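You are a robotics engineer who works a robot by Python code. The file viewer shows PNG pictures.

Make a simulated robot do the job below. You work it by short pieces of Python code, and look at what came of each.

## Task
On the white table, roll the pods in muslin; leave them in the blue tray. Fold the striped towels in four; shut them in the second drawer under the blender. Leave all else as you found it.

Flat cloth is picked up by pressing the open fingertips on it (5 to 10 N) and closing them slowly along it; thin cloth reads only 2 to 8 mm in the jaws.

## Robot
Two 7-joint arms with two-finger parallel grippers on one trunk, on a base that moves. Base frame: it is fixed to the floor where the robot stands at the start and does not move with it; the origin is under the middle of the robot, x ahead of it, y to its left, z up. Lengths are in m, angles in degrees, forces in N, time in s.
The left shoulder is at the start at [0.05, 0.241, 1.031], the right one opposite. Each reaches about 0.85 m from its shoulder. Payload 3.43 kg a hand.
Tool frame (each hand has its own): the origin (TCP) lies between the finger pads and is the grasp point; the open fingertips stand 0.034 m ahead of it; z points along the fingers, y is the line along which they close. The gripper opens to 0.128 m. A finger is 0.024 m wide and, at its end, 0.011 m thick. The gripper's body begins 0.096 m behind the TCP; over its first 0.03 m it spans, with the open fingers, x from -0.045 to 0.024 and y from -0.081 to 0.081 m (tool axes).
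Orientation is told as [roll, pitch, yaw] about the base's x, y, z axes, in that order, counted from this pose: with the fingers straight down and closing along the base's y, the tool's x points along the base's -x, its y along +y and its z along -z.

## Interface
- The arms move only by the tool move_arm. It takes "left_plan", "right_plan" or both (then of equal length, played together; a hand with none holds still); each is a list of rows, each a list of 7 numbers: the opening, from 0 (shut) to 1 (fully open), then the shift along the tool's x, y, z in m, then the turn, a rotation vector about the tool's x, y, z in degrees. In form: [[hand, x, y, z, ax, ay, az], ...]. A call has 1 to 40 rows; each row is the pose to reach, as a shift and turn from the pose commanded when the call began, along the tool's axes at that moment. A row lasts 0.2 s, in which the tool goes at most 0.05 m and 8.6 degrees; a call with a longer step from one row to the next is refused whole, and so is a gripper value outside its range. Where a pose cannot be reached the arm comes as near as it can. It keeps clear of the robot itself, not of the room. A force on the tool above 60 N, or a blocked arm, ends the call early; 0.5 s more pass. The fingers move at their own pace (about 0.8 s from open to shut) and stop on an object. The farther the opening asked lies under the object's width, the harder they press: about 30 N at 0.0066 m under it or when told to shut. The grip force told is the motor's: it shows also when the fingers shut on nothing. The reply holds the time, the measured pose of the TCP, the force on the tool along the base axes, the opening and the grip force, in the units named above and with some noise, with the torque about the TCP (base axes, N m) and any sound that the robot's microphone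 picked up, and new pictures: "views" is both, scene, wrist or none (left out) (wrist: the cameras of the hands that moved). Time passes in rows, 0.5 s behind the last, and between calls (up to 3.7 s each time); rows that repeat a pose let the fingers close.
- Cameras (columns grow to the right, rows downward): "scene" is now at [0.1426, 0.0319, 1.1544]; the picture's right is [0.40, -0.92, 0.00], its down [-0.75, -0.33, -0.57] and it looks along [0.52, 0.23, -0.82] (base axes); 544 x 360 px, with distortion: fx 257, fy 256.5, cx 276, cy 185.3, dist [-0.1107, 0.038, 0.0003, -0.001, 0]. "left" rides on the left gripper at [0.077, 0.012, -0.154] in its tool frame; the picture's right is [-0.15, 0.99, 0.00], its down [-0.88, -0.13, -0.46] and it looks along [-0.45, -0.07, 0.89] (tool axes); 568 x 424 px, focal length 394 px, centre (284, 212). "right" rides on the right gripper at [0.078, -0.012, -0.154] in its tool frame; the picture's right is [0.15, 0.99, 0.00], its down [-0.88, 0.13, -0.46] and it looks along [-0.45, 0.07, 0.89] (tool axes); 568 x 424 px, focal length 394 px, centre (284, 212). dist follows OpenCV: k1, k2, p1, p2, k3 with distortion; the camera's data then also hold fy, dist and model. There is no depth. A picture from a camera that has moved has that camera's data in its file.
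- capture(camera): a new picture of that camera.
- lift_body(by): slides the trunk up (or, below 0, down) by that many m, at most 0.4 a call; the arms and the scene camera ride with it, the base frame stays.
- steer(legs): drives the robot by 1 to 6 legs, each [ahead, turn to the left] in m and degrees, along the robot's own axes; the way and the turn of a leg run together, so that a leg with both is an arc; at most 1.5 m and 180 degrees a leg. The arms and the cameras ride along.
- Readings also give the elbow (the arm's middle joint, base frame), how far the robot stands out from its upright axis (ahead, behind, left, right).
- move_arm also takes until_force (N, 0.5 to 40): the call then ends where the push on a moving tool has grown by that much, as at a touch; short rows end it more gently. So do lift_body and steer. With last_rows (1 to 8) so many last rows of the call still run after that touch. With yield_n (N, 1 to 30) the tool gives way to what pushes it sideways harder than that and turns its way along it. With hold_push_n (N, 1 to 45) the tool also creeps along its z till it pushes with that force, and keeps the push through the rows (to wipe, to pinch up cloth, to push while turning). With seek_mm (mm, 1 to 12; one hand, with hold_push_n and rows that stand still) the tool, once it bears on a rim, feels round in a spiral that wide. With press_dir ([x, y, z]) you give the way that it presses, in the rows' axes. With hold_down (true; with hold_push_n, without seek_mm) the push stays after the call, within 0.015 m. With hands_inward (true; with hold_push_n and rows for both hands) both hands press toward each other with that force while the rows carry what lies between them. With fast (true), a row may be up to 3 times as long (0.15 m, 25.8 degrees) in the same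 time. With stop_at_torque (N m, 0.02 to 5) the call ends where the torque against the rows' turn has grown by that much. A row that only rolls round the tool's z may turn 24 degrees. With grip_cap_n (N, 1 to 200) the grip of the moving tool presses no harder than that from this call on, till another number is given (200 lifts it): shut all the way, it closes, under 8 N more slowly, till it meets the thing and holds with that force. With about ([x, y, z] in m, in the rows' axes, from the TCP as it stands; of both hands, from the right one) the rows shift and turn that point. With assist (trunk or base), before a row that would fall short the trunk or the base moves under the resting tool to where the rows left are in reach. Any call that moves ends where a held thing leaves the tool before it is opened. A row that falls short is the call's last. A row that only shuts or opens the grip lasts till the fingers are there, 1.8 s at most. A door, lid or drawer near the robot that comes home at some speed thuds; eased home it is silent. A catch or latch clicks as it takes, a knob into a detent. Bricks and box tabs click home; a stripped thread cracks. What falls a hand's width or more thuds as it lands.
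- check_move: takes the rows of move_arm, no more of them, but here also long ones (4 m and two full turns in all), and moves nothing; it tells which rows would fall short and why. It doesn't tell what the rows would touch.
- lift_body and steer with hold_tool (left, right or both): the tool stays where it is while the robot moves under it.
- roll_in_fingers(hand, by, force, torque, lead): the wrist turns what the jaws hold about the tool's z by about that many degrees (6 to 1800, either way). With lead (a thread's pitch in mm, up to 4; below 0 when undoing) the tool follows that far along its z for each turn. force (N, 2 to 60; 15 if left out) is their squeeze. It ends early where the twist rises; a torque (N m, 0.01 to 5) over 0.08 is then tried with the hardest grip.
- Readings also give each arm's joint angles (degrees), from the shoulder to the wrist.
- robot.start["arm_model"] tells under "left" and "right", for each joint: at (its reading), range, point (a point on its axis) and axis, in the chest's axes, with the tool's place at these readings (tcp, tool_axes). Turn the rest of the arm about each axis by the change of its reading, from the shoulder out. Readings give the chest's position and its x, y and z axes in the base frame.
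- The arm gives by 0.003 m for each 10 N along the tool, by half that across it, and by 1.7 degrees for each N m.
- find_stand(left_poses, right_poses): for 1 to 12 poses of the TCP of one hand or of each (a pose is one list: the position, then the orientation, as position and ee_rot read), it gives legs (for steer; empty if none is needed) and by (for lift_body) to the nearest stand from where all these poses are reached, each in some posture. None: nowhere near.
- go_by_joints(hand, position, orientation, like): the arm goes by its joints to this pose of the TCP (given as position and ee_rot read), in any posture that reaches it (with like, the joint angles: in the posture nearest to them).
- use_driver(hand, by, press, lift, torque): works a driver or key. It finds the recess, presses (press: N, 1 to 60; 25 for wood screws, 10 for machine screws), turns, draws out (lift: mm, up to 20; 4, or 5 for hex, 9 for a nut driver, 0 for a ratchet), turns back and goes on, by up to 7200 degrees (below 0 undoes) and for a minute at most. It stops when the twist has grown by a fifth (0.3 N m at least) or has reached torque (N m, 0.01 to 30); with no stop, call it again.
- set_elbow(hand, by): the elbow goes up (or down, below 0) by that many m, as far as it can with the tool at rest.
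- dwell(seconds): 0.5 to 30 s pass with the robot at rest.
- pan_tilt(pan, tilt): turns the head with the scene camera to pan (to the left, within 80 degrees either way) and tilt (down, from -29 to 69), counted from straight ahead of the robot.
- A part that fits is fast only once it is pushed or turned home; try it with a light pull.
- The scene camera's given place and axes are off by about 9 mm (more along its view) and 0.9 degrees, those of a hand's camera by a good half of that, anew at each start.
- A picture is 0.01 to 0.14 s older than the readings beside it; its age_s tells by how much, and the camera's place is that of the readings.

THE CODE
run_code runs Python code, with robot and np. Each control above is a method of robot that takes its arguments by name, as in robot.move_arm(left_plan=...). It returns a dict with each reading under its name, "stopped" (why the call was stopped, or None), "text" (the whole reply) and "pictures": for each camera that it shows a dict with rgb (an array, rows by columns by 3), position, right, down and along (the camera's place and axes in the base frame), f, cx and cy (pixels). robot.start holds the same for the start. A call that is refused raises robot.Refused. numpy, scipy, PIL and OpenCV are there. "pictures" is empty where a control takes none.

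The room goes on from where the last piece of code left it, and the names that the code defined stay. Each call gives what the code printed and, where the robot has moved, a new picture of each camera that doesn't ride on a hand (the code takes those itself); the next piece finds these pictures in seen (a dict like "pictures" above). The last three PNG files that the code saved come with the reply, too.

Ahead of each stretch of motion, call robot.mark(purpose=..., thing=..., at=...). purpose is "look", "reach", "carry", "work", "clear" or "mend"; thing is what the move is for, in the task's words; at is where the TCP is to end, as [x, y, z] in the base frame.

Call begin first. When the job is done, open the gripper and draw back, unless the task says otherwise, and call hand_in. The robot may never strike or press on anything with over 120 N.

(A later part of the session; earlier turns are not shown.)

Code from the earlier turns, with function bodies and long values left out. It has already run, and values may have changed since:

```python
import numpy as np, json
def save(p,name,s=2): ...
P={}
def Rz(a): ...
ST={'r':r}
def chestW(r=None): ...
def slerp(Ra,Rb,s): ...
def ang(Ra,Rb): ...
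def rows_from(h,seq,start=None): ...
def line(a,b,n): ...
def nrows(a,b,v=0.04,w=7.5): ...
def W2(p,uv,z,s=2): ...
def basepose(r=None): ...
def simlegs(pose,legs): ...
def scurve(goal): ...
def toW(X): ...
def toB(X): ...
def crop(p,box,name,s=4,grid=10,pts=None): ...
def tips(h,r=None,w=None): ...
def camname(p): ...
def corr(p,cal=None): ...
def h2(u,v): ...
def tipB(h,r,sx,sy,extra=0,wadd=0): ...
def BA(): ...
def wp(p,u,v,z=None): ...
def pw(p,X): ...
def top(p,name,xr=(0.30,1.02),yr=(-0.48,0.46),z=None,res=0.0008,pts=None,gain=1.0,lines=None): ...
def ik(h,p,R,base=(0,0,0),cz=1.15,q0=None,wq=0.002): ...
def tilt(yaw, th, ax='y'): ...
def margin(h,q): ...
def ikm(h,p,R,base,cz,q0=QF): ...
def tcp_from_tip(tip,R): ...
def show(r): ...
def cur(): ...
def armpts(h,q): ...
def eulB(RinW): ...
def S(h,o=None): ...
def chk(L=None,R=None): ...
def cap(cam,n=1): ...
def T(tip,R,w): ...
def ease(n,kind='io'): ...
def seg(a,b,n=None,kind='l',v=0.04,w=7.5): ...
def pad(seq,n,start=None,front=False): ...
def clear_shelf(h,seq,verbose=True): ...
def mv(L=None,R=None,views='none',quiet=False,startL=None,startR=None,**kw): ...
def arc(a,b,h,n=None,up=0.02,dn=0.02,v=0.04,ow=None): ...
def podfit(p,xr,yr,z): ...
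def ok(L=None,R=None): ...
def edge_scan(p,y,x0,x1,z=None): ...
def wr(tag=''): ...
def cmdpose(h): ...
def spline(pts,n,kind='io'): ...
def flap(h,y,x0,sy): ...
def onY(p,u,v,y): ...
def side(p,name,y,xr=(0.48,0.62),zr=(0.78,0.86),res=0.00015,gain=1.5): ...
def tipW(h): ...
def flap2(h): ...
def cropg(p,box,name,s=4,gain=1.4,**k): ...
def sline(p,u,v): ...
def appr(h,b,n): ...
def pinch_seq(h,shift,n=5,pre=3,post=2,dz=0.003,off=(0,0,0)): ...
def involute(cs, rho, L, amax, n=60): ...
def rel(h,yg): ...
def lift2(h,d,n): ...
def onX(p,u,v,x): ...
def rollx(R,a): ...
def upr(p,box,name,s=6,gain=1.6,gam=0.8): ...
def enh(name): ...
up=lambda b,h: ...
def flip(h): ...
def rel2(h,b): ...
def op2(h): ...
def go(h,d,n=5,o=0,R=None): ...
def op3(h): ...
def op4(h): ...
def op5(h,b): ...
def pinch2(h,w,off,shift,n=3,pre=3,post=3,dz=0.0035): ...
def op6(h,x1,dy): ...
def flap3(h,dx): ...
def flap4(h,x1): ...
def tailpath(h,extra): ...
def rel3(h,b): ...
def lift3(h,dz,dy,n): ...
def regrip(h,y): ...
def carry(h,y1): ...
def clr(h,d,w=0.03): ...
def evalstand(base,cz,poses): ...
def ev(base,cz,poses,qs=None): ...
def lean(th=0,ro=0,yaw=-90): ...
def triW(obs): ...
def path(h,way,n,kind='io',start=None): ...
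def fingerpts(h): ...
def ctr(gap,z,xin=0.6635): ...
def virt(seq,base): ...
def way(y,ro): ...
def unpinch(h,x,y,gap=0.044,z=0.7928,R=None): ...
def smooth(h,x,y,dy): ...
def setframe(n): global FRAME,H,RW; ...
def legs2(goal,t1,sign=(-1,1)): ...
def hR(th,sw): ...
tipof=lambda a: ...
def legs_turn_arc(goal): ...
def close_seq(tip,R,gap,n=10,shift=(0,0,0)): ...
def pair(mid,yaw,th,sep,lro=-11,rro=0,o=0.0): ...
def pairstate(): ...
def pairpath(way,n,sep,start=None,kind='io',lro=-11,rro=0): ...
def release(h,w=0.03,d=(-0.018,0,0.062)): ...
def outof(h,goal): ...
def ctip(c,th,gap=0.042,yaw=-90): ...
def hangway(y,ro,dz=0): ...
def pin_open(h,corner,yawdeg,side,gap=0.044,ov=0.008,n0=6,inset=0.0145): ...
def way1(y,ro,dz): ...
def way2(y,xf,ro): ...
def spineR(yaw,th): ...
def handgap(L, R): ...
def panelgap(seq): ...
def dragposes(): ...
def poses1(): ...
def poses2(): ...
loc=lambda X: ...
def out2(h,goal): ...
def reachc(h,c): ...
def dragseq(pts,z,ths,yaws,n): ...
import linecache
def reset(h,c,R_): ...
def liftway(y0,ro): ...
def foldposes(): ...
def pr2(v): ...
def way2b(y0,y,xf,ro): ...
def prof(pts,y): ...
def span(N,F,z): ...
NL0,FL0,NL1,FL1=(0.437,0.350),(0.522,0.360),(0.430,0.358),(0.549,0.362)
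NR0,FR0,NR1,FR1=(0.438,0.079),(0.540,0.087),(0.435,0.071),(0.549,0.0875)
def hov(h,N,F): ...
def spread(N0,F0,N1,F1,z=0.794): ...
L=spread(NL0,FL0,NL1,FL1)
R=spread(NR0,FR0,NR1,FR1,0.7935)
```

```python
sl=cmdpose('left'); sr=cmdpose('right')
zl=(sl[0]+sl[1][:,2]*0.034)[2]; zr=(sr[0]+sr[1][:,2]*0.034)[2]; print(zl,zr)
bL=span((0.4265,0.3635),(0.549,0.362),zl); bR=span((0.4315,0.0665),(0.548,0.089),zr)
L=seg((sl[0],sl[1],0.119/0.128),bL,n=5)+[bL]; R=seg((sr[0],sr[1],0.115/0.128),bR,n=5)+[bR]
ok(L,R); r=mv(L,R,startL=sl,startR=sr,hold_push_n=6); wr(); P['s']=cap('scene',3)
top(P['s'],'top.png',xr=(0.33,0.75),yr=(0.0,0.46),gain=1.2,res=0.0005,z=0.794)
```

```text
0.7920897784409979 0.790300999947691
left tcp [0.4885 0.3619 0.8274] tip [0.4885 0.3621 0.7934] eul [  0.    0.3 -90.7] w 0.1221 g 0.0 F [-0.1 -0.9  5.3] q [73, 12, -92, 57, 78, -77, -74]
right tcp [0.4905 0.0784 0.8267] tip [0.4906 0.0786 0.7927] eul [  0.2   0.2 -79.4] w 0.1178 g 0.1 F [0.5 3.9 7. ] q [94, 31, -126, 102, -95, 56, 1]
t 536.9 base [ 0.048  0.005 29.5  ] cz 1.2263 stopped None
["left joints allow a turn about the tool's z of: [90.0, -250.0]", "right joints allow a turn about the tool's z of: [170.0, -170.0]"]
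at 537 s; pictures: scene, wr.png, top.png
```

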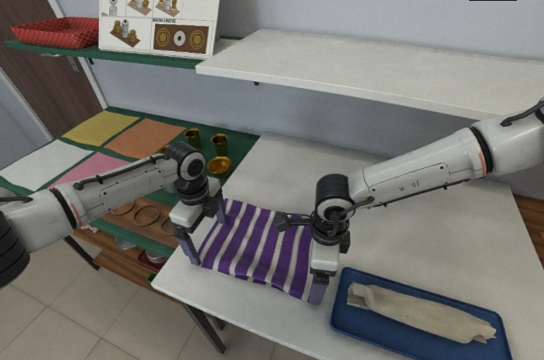

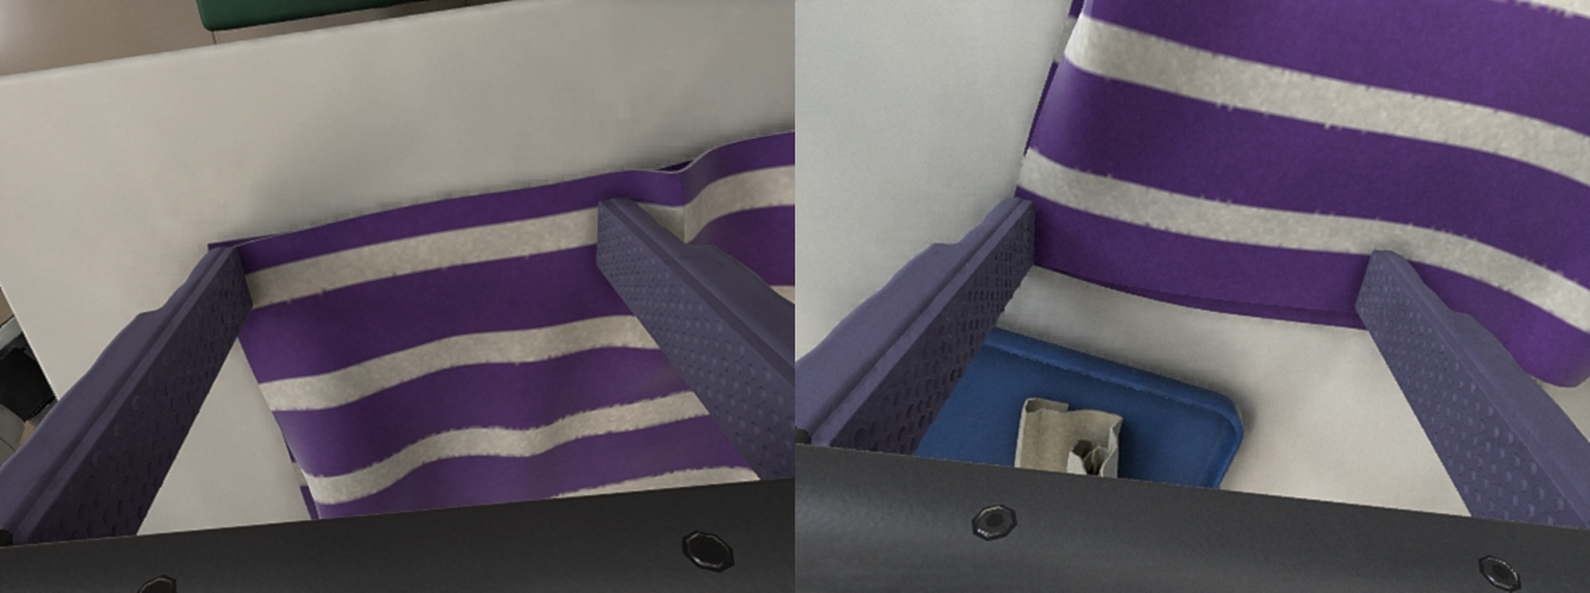

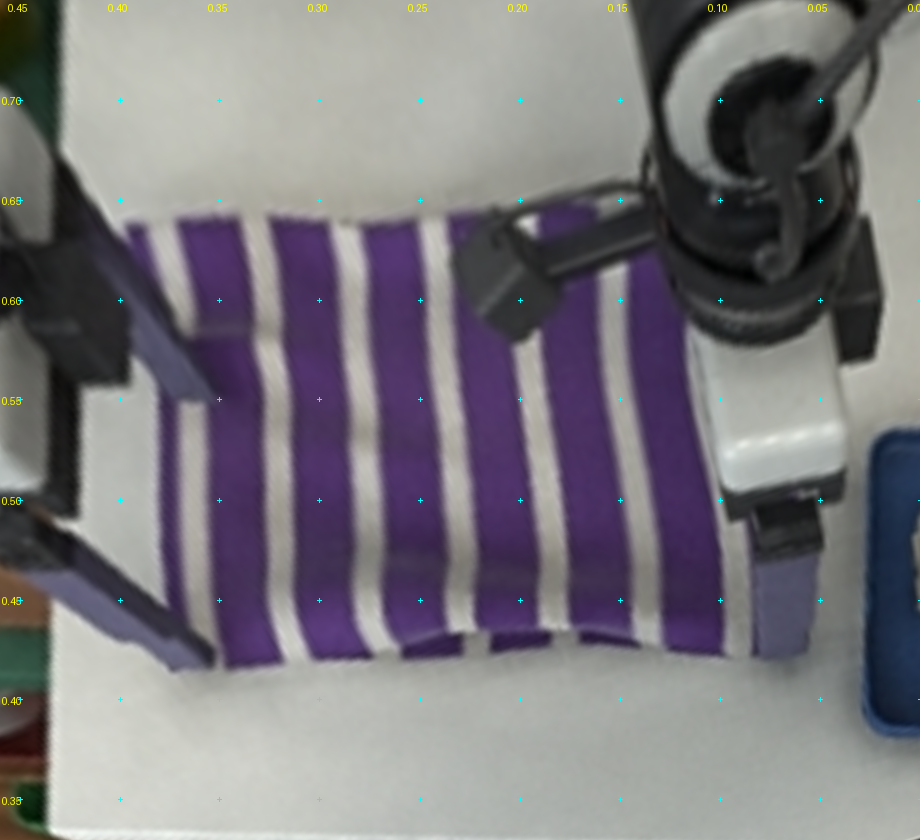

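```python
cropg(P['s'],(180,220,340,320),'c3.png',s=8,gain=1.3)
YW=4.7
pl=np.array([0.472,0.2235,0]); pr=np.array([0.589,0.233,0])
b,cz=cur()
for c in(cz,cz-0.11):
    print(c); ev(b,c,[('left',pl+[-0.02,0,0.865],spineR(YW,20)),('left',pl+[0,0,0.797],spineR(YW,14)),('left',pl+[-0.042,0,0.94],spineR(YW,14)),('right',pr+[-0.007,0,0.865],spineR(YW,5)),('right',pr+[0,0,0.795],spineR(YW,-3)),('right',pr+[-0.042,0,0.94],spineR(YW,-3))])
sl=cmdpose('left'); sr=cmdpose('right'); tl,tr=tipW('left'),tipW('right')
hl=T(pl+[-0.02,0,0.865],spineR(YW,20),0.07); hr=T(pr+[-0.007,0,0.865],spineR(YW,5),0.07)
L=path('left',[(tl+[0,0,0.025],sl[1],0.12),((tl+tipof(hl))/2+[-0.012,0.02,0.035],slerp(sl[1],hl[1],0.5),0.09),(tipof(hl),hl[1],0.07)],15,start=(sl[0],sl[1],0.122/0.128))
R=path('right',[(tr+[0,0,0.025],sr[1],0.116),((tr+tipof(hr))/2+[0.015,-0.01,0.035],slerp(sr[1],hr[1],0.5),0.09),(tipof(hr),hr[1],0.07)],15,start=(sr[0],sr[1],0.118/0.128))
print(handgap(L,R)); clear_shelf('right',R); print(chk(L,R)); print(max(ang(a[1],b_[1]) for a,b_ in zip(L,L[1:])),max(ang(a[1],b_[1]) for a,b_ in zip(R,R[1:])))
```

```text
1.2263
   l [0.452 0.224 0.865] q [48, 14, -63, 105, 36, -96, 45] m18 err 0 0.0 shelf 0.251 wrist [0.36 0.22 1.12] elb [0.14 0.4  1.03]
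   l [0.472 0.224 0.797] q [47, 9, -66, 88, 37, -89, 40] m25 err 0 0.0 shelf 0.217 wrist [0.41 0.22 1.06] elb [0.16 0.38 1.02]
   l [0.43  0.224 0.94 ] q [55, 11, -57, 107, 48, -111, 48] m3 err 0 0.0 shelf 0.247 wrist [0.36 0.22 1.2 ] elb [0.18 0.4  1.06]
   r [0.582 0.233 0.865] q [91, 8, -112, 60, -83, 70, -103] m30 err 0 0.0 shelf 0.052 wrist [0.56 0.23 1.13] elb [ 0.49 -0.05  1.23]
   r [0.589 0.233 0.795] q [79, 0, -109, 35, -78, 72, -121] m22 err 0 0.0 shelf 0.045 wrist [0.6  0.23 1.06] elb [ 0.46 -0.01  1.16]
   r [0.547 0.233 0.94 ] q [96, 9, -106, 62, -74, 81, -105] m32 err 0 0.0 shelf 0.056 wrist [0.56 0.23 1.21] elb [ 0.49 -0.05  1.26]
1.1162999999999998
   l [0.452 0.224 0.865] q [64, 14, -62, 108, 53, -105, 53] m9 err 0 0.0 shelf 0.251 wrist [0.36 0.22 1.12] elb [0.19 0.43 0.99]
   l [0.472 0.224 0.797] q [61, 11, -66, 95, 51, -99, 47] m16 err 0 0.0 shelf 0.217 wrist [0.41 0.22 1.06] elb [0.19 0.41 0.97]
   l [0.43  0.224 0.94 ] q [75, 11, -58, 105, 68, -114, 56] m1 err 0 0.0 shelf 0.247 wrist [0.36 0.22 1.2 ] elb [0.21 0.43 1.05]
   r [0.582 0.233 0.865] q [101, 10, -107, 64, -79, 81, -103] m32 err 0 0.0 shelf 0.052 wrist [0.56 0.23 1.13] elb [ 0.49 -0.06  1.17]
   r [0.589 0.233 0.795] q [91, 6, -106, 48, -76, 80, -115] m28 err 0 0.0 shelf 0.045 wrist [0.6  0.23 1.06] elb [ 0.49 -0.04  1.12]
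   r [0.547 0.233 0.94 ] q [106, 9, -101, 59, -70, 92, -106] m22 err 0 0.0 shelf 0.056 wrist [0.56 0.23 1.21] elb [ 0.48 -0.06  1.2 ]
[0.209 0.209 0.205 0.195 0.179 0.161 0.144 0.128 0.114 0.102 0.094 0.09
 0.091 0.093 0.096]
right shelf clearance 0.052 joint margin 21 ik err 0.0000
every row is in reach
9.20918602575263 7.825983758000607
at 537 s; pictures: scene, c3.png
```

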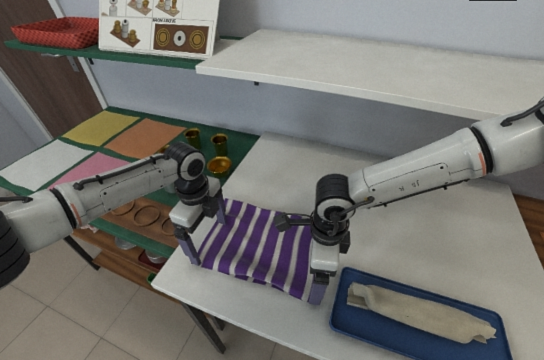

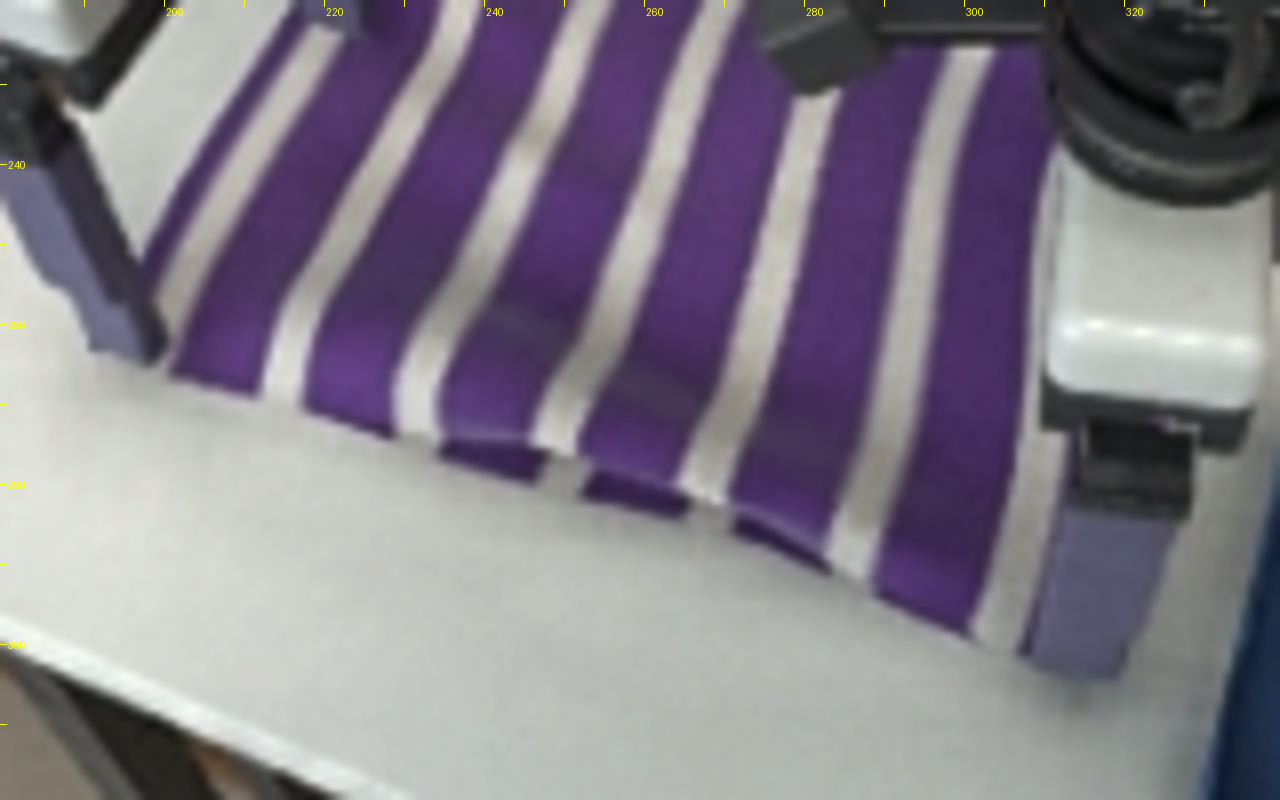

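```python
L=path('left',[(tl+[0,0,0.025],sl[1],0.12),((tl+tipof(hl))/2+[-0.012,0.02,0.035],slerp(sl[1],hl[1],0.5),0.09),(tipof(hl),hl[1],0.07)],17,start=(sl[0],sl[1],0.122/0.128))
R=path('right',[(tr+[0,0,0.025],sr[1],0.116),((tr+tipof(hr))/2+[0.015,-0.01,0.035],slerp(sr[1],hr[1],0.5),0.09),(tipof(hr),hr[1],0.07)],17,start=(sr[0],sr[1],0.118/0.128))
print(max(ang(a[1],b_[1]) for a,b_ in zip(L,L[1:])))
robot.mark(purpose='reach',thing='purple striped towel, mid-line',at=list(toB(pr+[0,0,0.83])))
ok(L,R); r=mv(L,R,startL=sl,startR=sr); wr()
top(P['l'],'c1.png',xr=(0.36,0.67),yr=(0.03,0.42),z=0.795,res=0.0004,gain=1.4)
top(P['r'],'c2.png',xr=(0.36,0.67),yr=(0.03,0.42),z=0.797,res=0.0004,gain=1.1)
```

```text
8.152019858150728
left tcp [0.4388 0.2249 0.8952] tip [0.4504 0.2259 0.8632] eul [  0.2 -19.9   4.5] w 0.0703 g 0.1 F [ 1.4  0.3 -1.1] q [67, 20, -85, 105, 51, -83, 59]
right tcp [0.5772 0.2313 0.8963] tip [0.5801 0.2313 0.8624] eul [-0.4 -4.9  5.5] w 0.0696 g 0.1 F [ 1.  -0.9  0.7] q [92, 8, -114, 61, -82, 70, -103]
t 540.9 base [ 0.048  0.005 29.5  ] cz 1.2261 stopped None
["left joints allow a turn about the tool's z of: [250.0, -160.0]", "right joints allow a turn about the tool's z of: [280.0, -70.0]"]
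at 541 s; pictures: scene, wr.png, c1.png, c2.png
```

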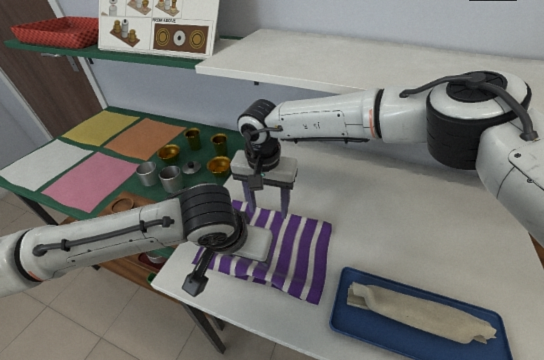

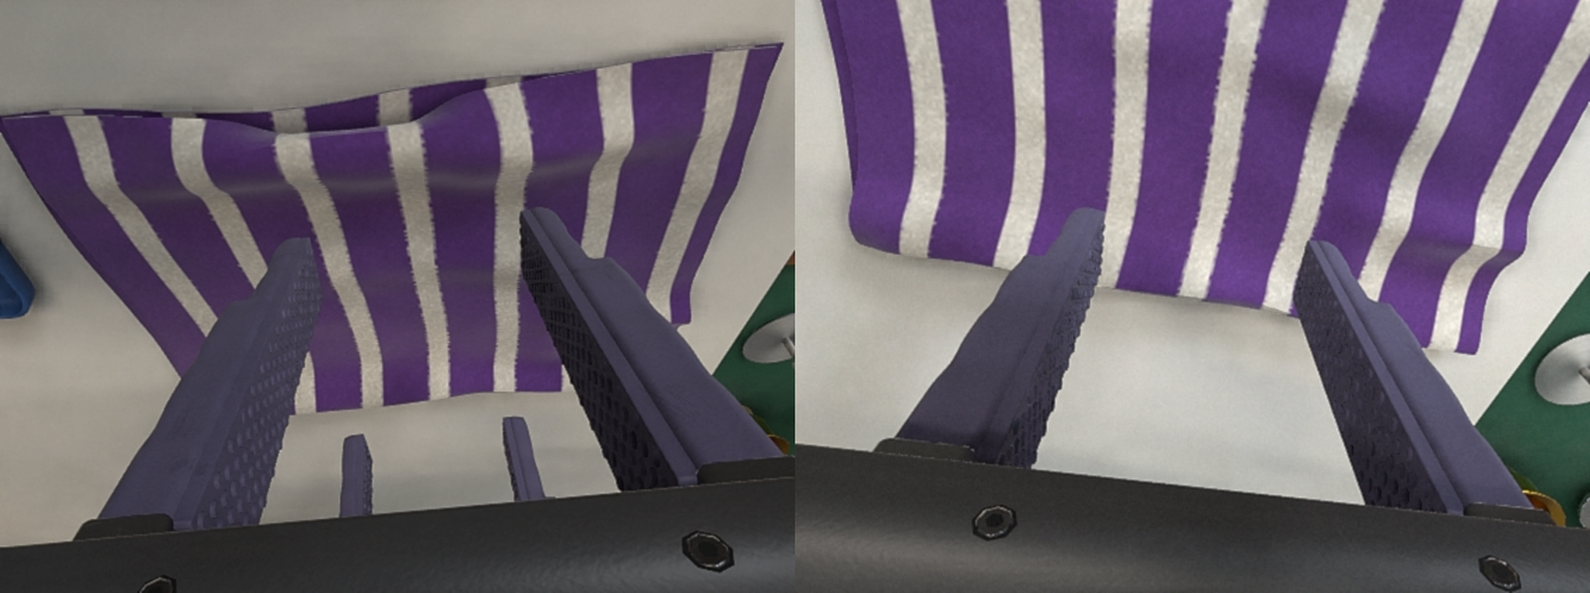

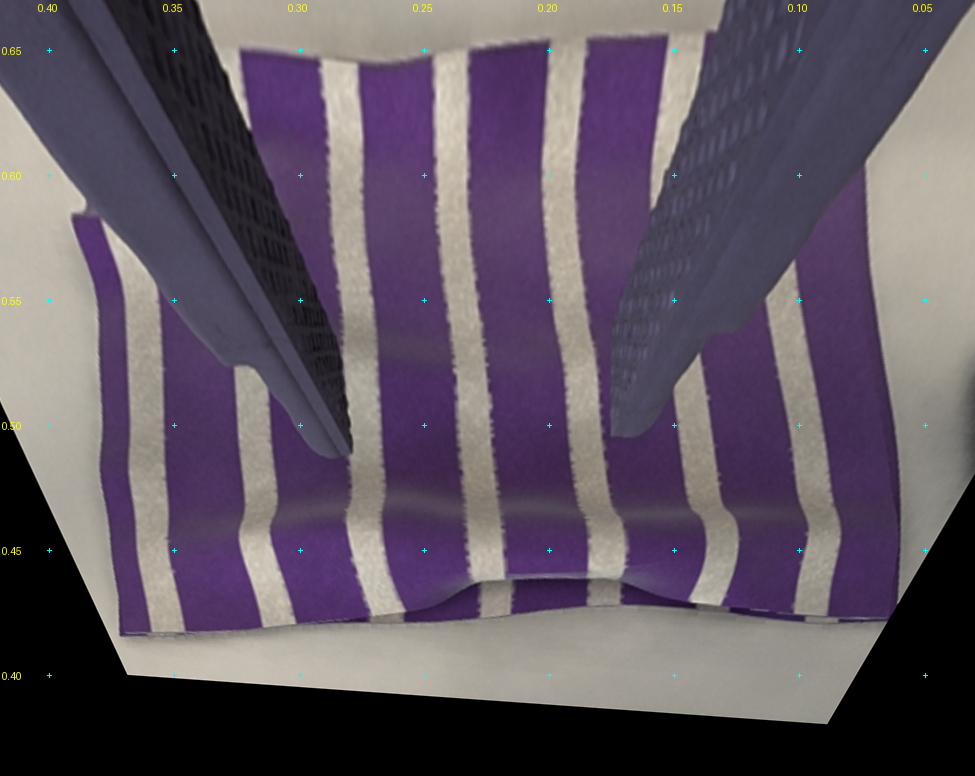

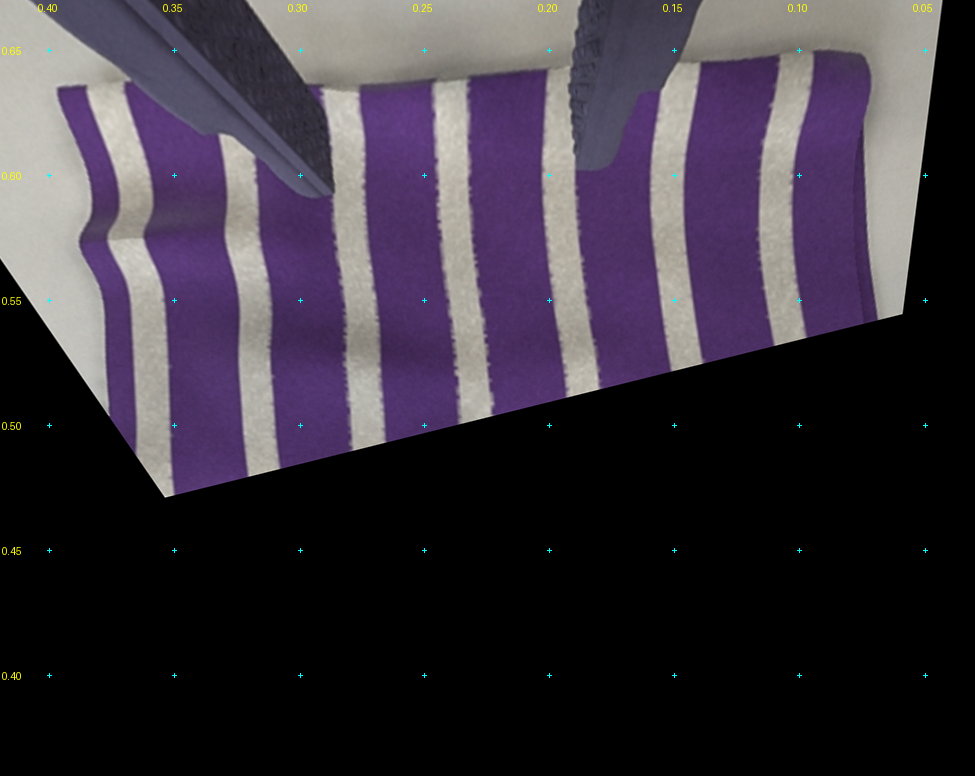

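```python
YW=5.1
Rl=spineR(YW,13); Rr=spineR(YW,-3); pl=np.array([0.475,0.2208,0]); pr=np.array([0.592,0.2312,0])
robot.mark(purpose='work',thing='purple striped towel: second fold',at=list(toB(pr+[0,0,0.828])))
L=path('left',[(pl+[-0.003,0,0.825],spineR(YW,16),0.07),(pl+[0,0,0.801],Rl,0.07)],6); R=path('right',[(pr+[0,0,0.799],Rr,0.07)],6)
print(handgap(L,R)); clear_shelf('right',R); ok(L,R); assert handgap(L,R).min()>=0.079
r=mv(L,R,quiet=True); print(r['left_contact_force'],r['right_contact_force'],r['stopped'])
L=close_seq(pl+[0,0,0.7965],Rl,0.07); R=close_seq(pr+[0,0,0.7945],Rr,0.07)
r=mv(L,R,hold_push_n=7); wr()
```

```text
[0.092 0.089 0.088 0.088 0.089 0.091]
right shelf clearance 0.037 joint margin 23 ik err 0.0000
[0.1, -0.7, -0.4] [-0.9, 0.2, -0.1] None
left tcp [0.4704 0.2204 0.8285] tip [0.4784 0.2214 0.7955] eul [  0.5 -13.7   5.3] w 0.004 g 6.2 F [0.7 1.5 7.7] q [63, 11, -86, 85, 52, -78, 51]
right tcp [0.593  0.2321 0.827 ] tip [0.5913 0.2321 0.793 ] eul [0.2 2.8 4.7] w 0.0106 g 27.0 F [-0.7  0.4  8.9] q [79, 0, -110, 35, -76, 71, -121]
t 548.6 base [ 0.048  0.006 29.5  ] cz 1.2261 stopped None
["left joints allow a turn about the tool's z of: [230.0, -160.0]", "right joints allow a turn about the tool's z of: [300.0, -50.0]"]
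at 549 s; pictures: scene, wr.png
```

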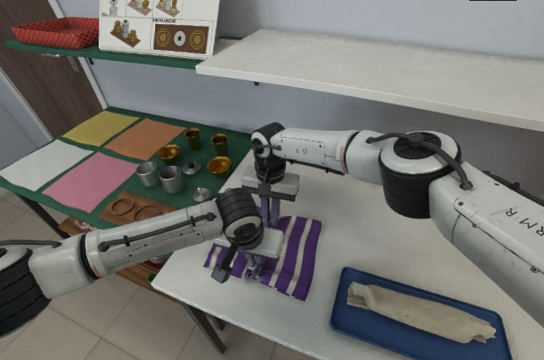

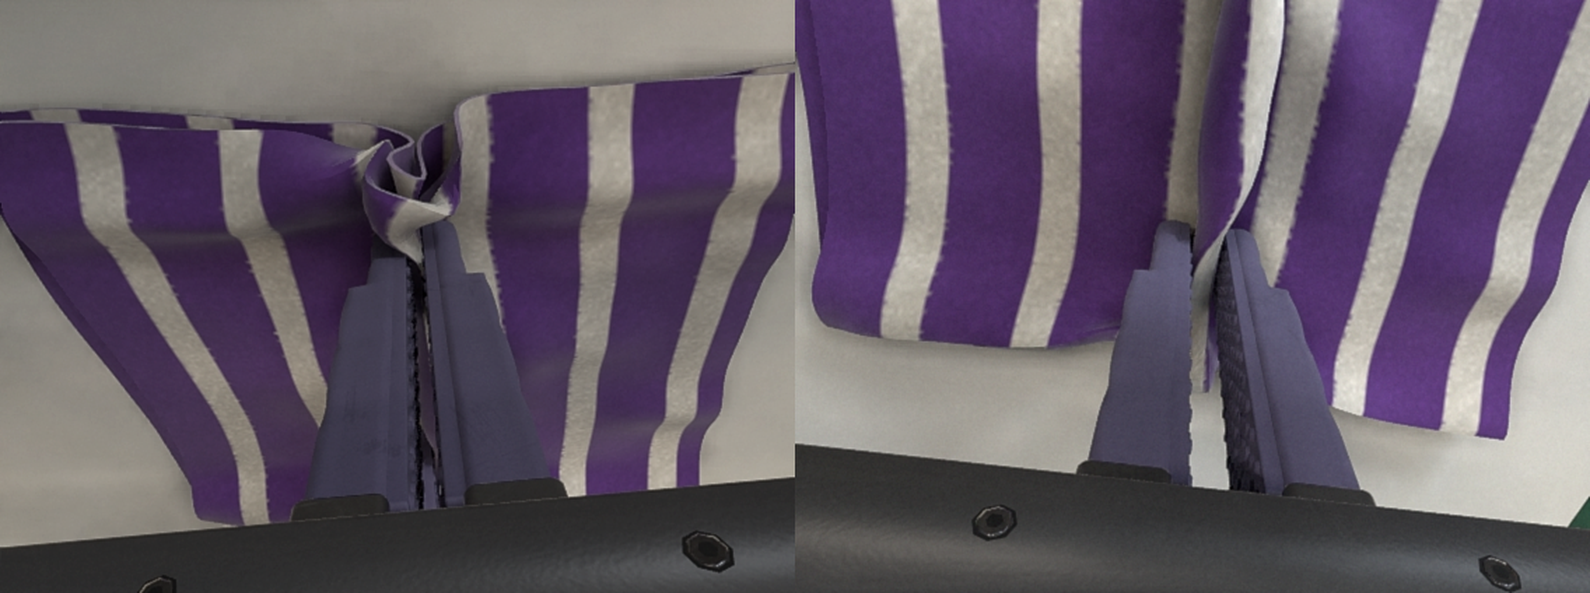

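```python
P['l']=cap('left',3); cropg(P['l'],(220,40,380,260),'c1.png',s=5,gain=1.8)
P['s']=cap('scene',4); cropg(P['s'],(190,200,330,310),'c3.png',s=8,gain=1.3)
print(ST['r']['text'])
```

```text
t: 548.6
left_position: [-0.7879, -0.359, 0.8285]
left_ee_rot: [0.5, -13.7, -156.1]
left_contact_force: [-0.2, -1.7, 7.7]
left_mean force: [-0.47, -0.36, 7.25]
left_moment: [0.14, 0.12, -0.2]
left_width: 0.004
left_grasp_force: 6.2
left_joint angles: [62.6, 10.9, -86.1, 85.1, 52.4, -78.0, 51.4]
left_elbow: [-0.462, -0.449, 1.086]
right_position: [-0.9004, -0.4092, 0.827]
right_ee_rot: [0.2, 2.8, -156.7]
right_contact_force: [0.8, -0.2, 8.9]
right_mean force: [0.24, -0.86, 7.03]
right_moment: [0.19, 0.01, 0.05]
right_width: 0.0106
right_grasp_force: 27.0
right_joint angles: [79.4, 0.3, -110.4, 34.9, -76.4, 71.0, -121.3]
right_elbow: [-0.858, -0.136, 1.162]
left joints allow a turn about the tool's z of: [230.0, -160.0]
right joints allow a turn about the tool's z of: [300.0, -50.0]
trunk travel left (down, up): [-0.397, 0.004]
robot x, y, heading: [-0.4557, -0.0205, -131.9]
stands out: [0.64, 0.28, 0.34, 0.3]
chest position: [-0.4543, -0.0199, 1.2261]
chest axes: [[-0.6656, -0.7463, 0.0015], [0.7463, -0.6656, -0.0002], [0.0012, 0.001, 1.0]]
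head pan, tilt: [-9.9, 45.0]
at 549 s; pictures: c1.png, c3.png
```

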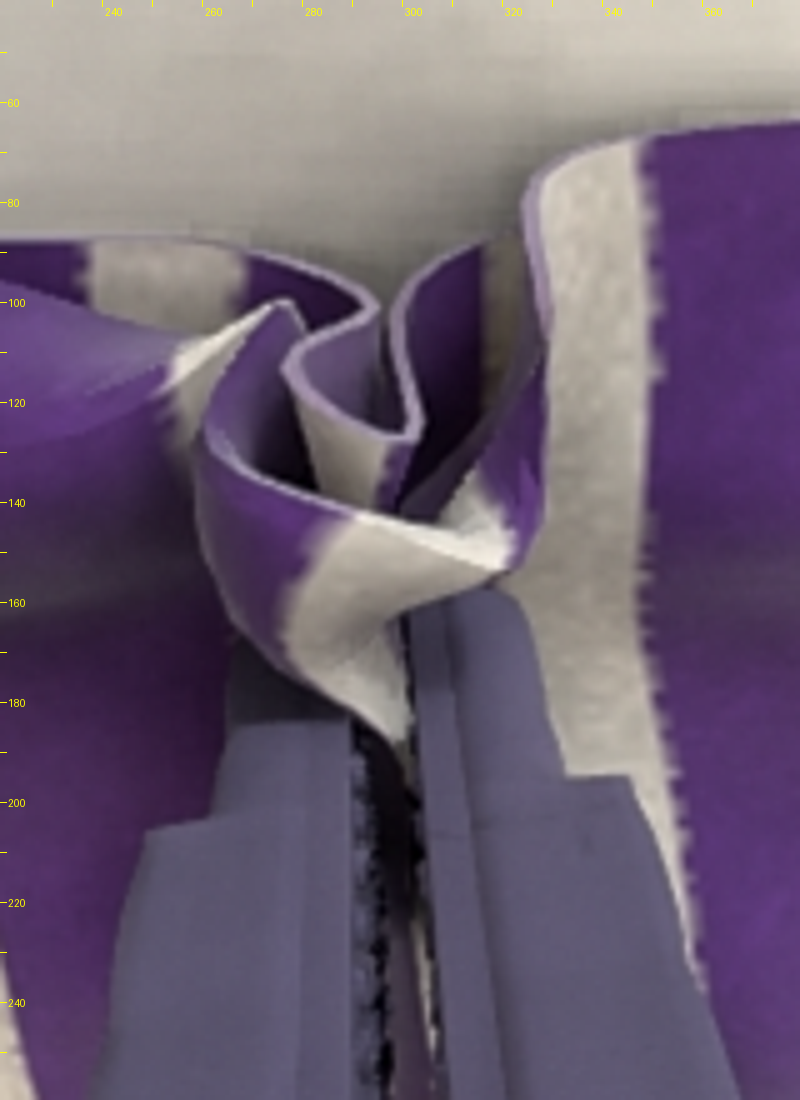

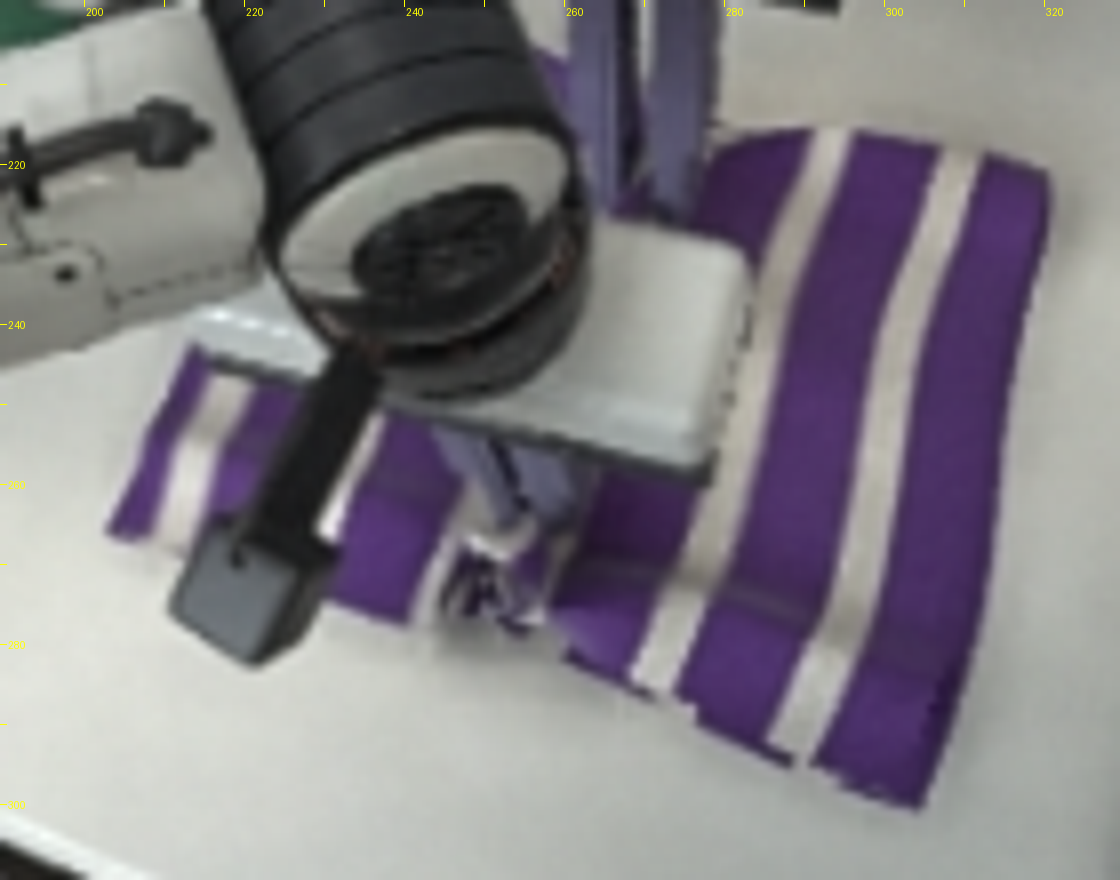

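```python
sl=cmdpose('left'); sr=cmdpose('right'); tl,tr=tipW('left'),tipW('right')
L=[(sl[0],sl[1],0),T(tl+[0,0,0.002],Rl,0),T(tl+[0,0,0.003],Rl,0)]; R=[(sr[0],sr[1],0),T(tr+[0,0,0.003],Rr,0),T(tr+[0,0,0.005],Rr,0)]
L+=path('left',[(tl+[-0.008,0,0.04],Rl,0),(tl+[-0.042,-0.002,0.145],Rl,0)],9,start=L[-1])
R+=path('right',[(tr+[-0.008,0,0.042],Rr,0),(tr+[-0.042,-0.002,0.147],Rr,0)],9,start=R[-1])
print(handgap(L,R)); clear_shelf('right',R); ok(L,R); r=mv(L,R,startL=sl,startR=sr); wr(); P['s']=cap('scene'); save(P['s'],'s.png')
```

```text
[0.087 0.087 0.087 0.087 0.087 0.087 0.087 0.087 0.087 0.087 0.087 0.087]
right shelf clearance 0.021 joint margin 23 ik err 0.0000
left tcp [0.4284 0.2198 0.9719] tip [0.4357 0.2202 0.9387] eul [ -0.4 -12.4   5. ] w 0.004 g 6.0 F [ 1.9  0.7 -0.4] q [73, 16, -76, 104, 66, -95, 58]
right tcp [0.5516 0.2297 0.9714] tip [0.5496 0.2296 0.9375] eul [0.1 3.3 5.2] w 0.004 g 7.0 F [-0.7  0.2 -2.5] q [96, 10, -106, 62, -74, 81, -106]
t 552.1 base [ 0.048  0.005 29.5  ] cz 1.2257 stopped None
["left joints allow a turn about the tool's z of: [230.0, -120.0]", "right joints allow a turn about the tool's z of: [290.0, -60.0]"]
at 554 s; pictures: scene, wr.png, s.png
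```

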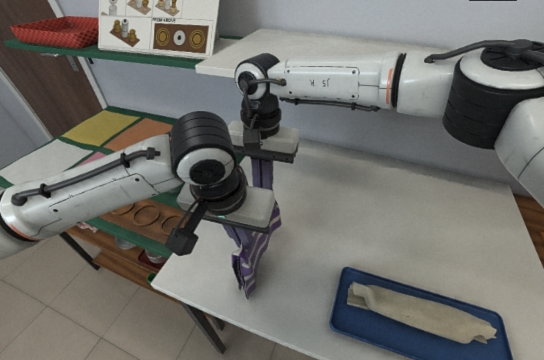

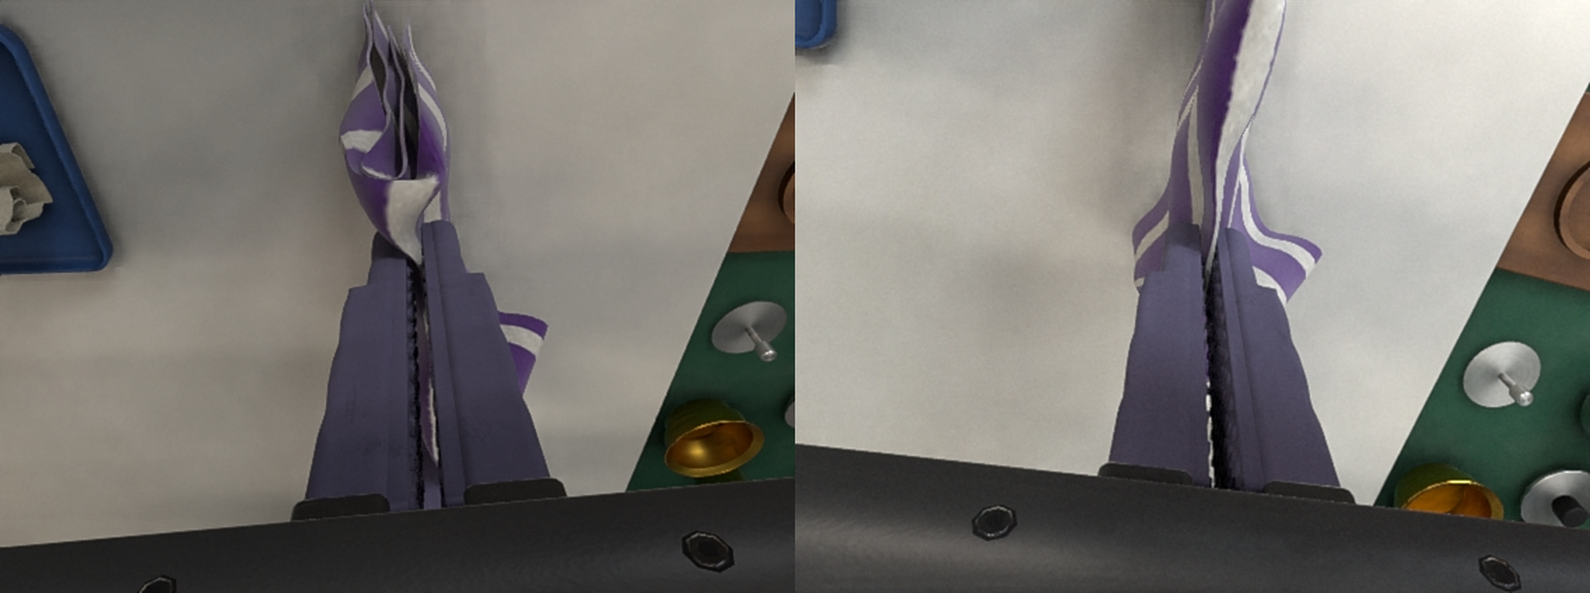

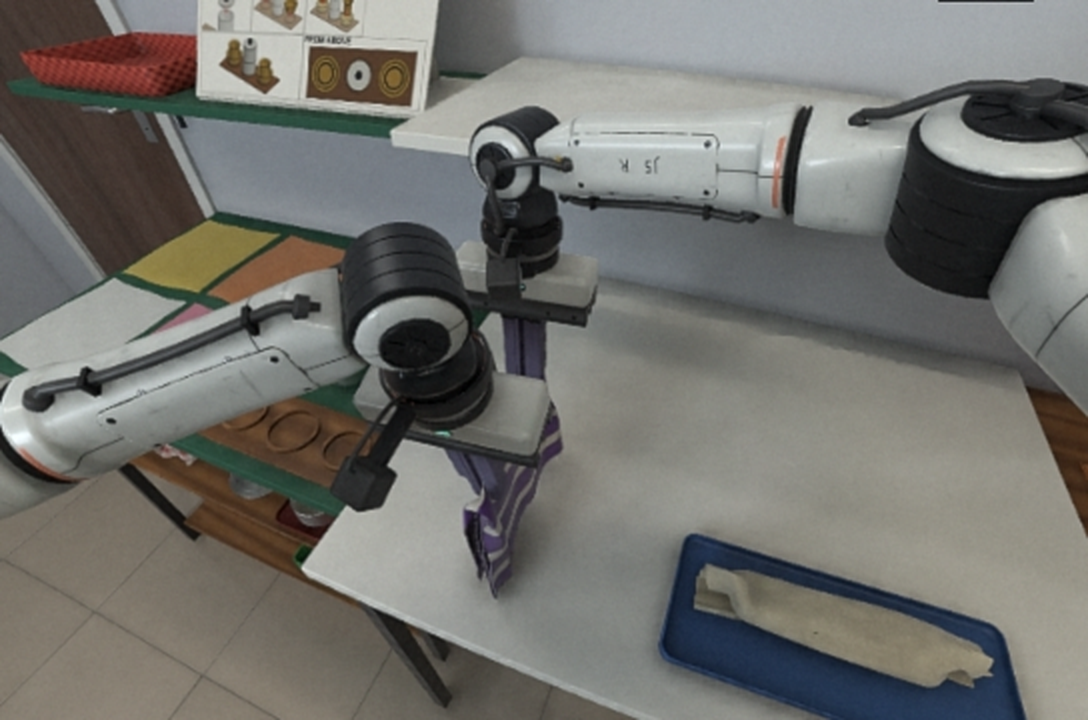

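```python
SEP=np.linalg.norm(tipW('left')-tipW('right')); print(SEP)
print('lid',triW([(P['l'],767/1.4,353/1.4),(P['s'],402/2,383/2)]))
for u,v in[(293,335),(341,345),(250,412),(345,450)]: print(wp(P['s'],u/2,v/2,0.83).round(3),wp(P['s'],u/2,v/2,0.76).round(3))
p0=basepose(); loc=lambda X:(Rz(-np.radians(p0[2]))@(np.array(X)-[p0[0],p0[1],0]))
pts=[loc(tipW('left')+[-0.05,0,0]),loc(tipW('right')+[0.055,0,0]),loc(toW(ST['r']['left_elbow'])),loc(toW(ST['r']['right_elbow']))]
for t1 in(45,):
    lg=legs2((-0.195,0.09,181),t1); print(lg); pose=np.array(p0)
    for l in lg:
        for s in np.linspace(0.2,1,5):
            q=simlegs(pose,[[l[0]*s,l[1]*s]]); print(q.round(2),[ (Rz(np.radians(q[2]))@x+[q[0],q[1],0])[:2].round(2).tolist() for x in pts])
        pose=simlegs(pose,[l])
setframe('D'); top(P['d4'],'t1.png',xr=(0.48,1.05),yr=(-0.38,0.14),z=0.575,res=0.0006,gain=1.3); setframe('W')
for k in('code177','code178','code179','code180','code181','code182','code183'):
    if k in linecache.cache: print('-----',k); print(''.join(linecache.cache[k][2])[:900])
```

```text
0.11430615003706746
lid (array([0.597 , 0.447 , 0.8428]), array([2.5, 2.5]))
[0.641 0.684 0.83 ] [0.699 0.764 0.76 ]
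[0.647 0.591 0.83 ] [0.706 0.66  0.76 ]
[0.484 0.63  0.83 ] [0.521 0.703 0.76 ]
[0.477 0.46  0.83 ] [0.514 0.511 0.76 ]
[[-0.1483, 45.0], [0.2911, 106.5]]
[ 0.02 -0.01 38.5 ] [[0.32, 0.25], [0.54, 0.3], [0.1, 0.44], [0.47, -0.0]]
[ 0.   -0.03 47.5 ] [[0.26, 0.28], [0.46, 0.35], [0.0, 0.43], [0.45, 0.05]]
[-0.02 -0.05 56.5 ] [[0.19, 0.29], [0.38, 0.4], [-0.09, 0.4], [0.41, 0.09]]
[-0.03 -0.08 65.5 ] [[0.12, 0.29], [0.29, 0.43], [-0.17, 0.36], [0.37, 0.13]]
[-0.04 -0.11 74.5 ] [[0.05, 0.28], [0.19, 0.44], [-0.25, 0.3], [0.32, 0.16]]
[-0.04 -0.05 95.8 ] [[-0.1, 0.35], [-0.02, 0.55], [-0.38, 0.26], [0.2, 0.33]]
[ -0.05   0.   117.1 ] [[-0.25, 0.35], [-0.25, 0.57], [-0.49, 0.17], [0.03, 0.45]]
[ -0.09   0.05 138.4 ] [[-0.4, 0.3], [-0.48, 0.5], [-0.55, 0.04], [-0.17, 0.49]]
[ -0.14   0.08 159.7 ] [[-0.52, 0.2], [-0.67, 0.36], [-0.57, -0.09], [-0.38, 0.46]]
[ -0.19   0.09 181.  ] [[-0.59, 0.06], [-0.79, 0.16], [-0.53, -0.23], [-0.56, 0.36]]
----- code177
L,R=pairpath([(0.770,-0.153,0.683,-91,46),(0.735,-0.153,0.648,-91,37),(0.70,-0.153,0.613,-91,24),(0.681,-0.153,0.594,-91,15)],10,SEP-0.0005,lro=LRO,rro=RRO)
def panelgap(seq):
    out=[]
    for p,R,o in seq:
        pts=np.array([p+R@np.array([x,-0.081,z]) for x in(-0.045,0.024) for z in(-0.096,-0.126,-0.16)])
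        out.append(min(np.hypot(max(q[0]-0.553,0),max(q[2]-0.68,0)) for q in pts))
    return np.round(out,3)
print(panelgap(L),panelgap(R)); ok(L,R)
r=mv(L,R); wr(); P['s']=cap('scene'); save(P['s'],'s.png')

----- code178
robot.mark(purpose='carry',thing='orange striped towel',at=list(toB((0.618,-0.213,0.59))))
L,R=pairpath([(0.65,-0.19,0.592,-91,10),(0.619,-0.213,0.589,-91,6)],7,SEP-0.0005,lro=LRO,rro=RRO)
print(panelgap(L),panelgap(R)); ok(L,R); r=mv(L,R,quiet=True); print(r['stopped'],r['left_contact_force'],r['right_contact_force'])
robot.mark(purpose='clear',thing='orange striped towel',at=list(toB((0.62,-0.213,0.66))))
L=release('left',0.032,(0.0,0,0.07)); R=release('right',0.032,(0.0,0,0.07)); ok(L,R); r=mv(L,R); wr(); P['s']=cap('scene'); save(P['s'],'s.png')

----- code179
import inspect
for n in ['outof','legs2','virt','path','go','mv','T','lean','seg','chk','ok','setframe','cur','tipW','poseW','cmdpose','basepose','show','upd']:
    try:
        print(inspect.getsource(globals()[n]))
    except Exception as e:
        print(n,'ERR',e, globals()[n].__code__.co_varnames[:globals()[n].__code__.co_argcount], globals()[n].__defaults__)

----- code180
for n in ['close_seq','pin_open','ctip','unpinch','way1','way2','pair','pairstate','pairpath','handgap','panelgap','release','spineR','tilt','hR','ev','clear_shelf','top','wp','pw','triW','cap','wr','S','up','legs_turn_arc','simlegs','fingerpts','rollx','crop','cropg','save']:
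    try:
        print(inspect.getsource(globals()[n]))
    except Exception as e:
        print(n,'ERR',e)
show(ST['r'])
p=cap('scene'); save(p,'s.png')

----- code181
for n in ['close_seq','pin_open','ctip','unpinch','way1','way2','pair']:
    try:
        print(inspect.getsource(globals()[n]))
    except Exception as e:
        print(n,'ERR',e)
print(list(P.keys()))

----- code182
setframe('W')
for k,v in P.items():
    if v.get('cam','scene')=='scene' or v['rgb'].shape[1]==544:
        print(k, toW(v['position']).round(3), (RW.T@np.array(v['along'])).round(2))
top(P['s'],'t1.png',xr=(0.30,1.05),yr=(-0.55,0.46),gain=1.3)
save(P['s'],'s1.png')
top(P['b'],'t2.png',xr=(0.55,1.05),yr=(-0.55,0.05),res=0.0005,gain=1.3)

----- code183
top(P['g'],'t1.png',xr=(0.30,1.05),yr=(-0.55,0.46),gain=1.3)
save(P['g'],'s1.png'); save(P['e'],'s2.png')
at 554 s; pictures: t1.png
```

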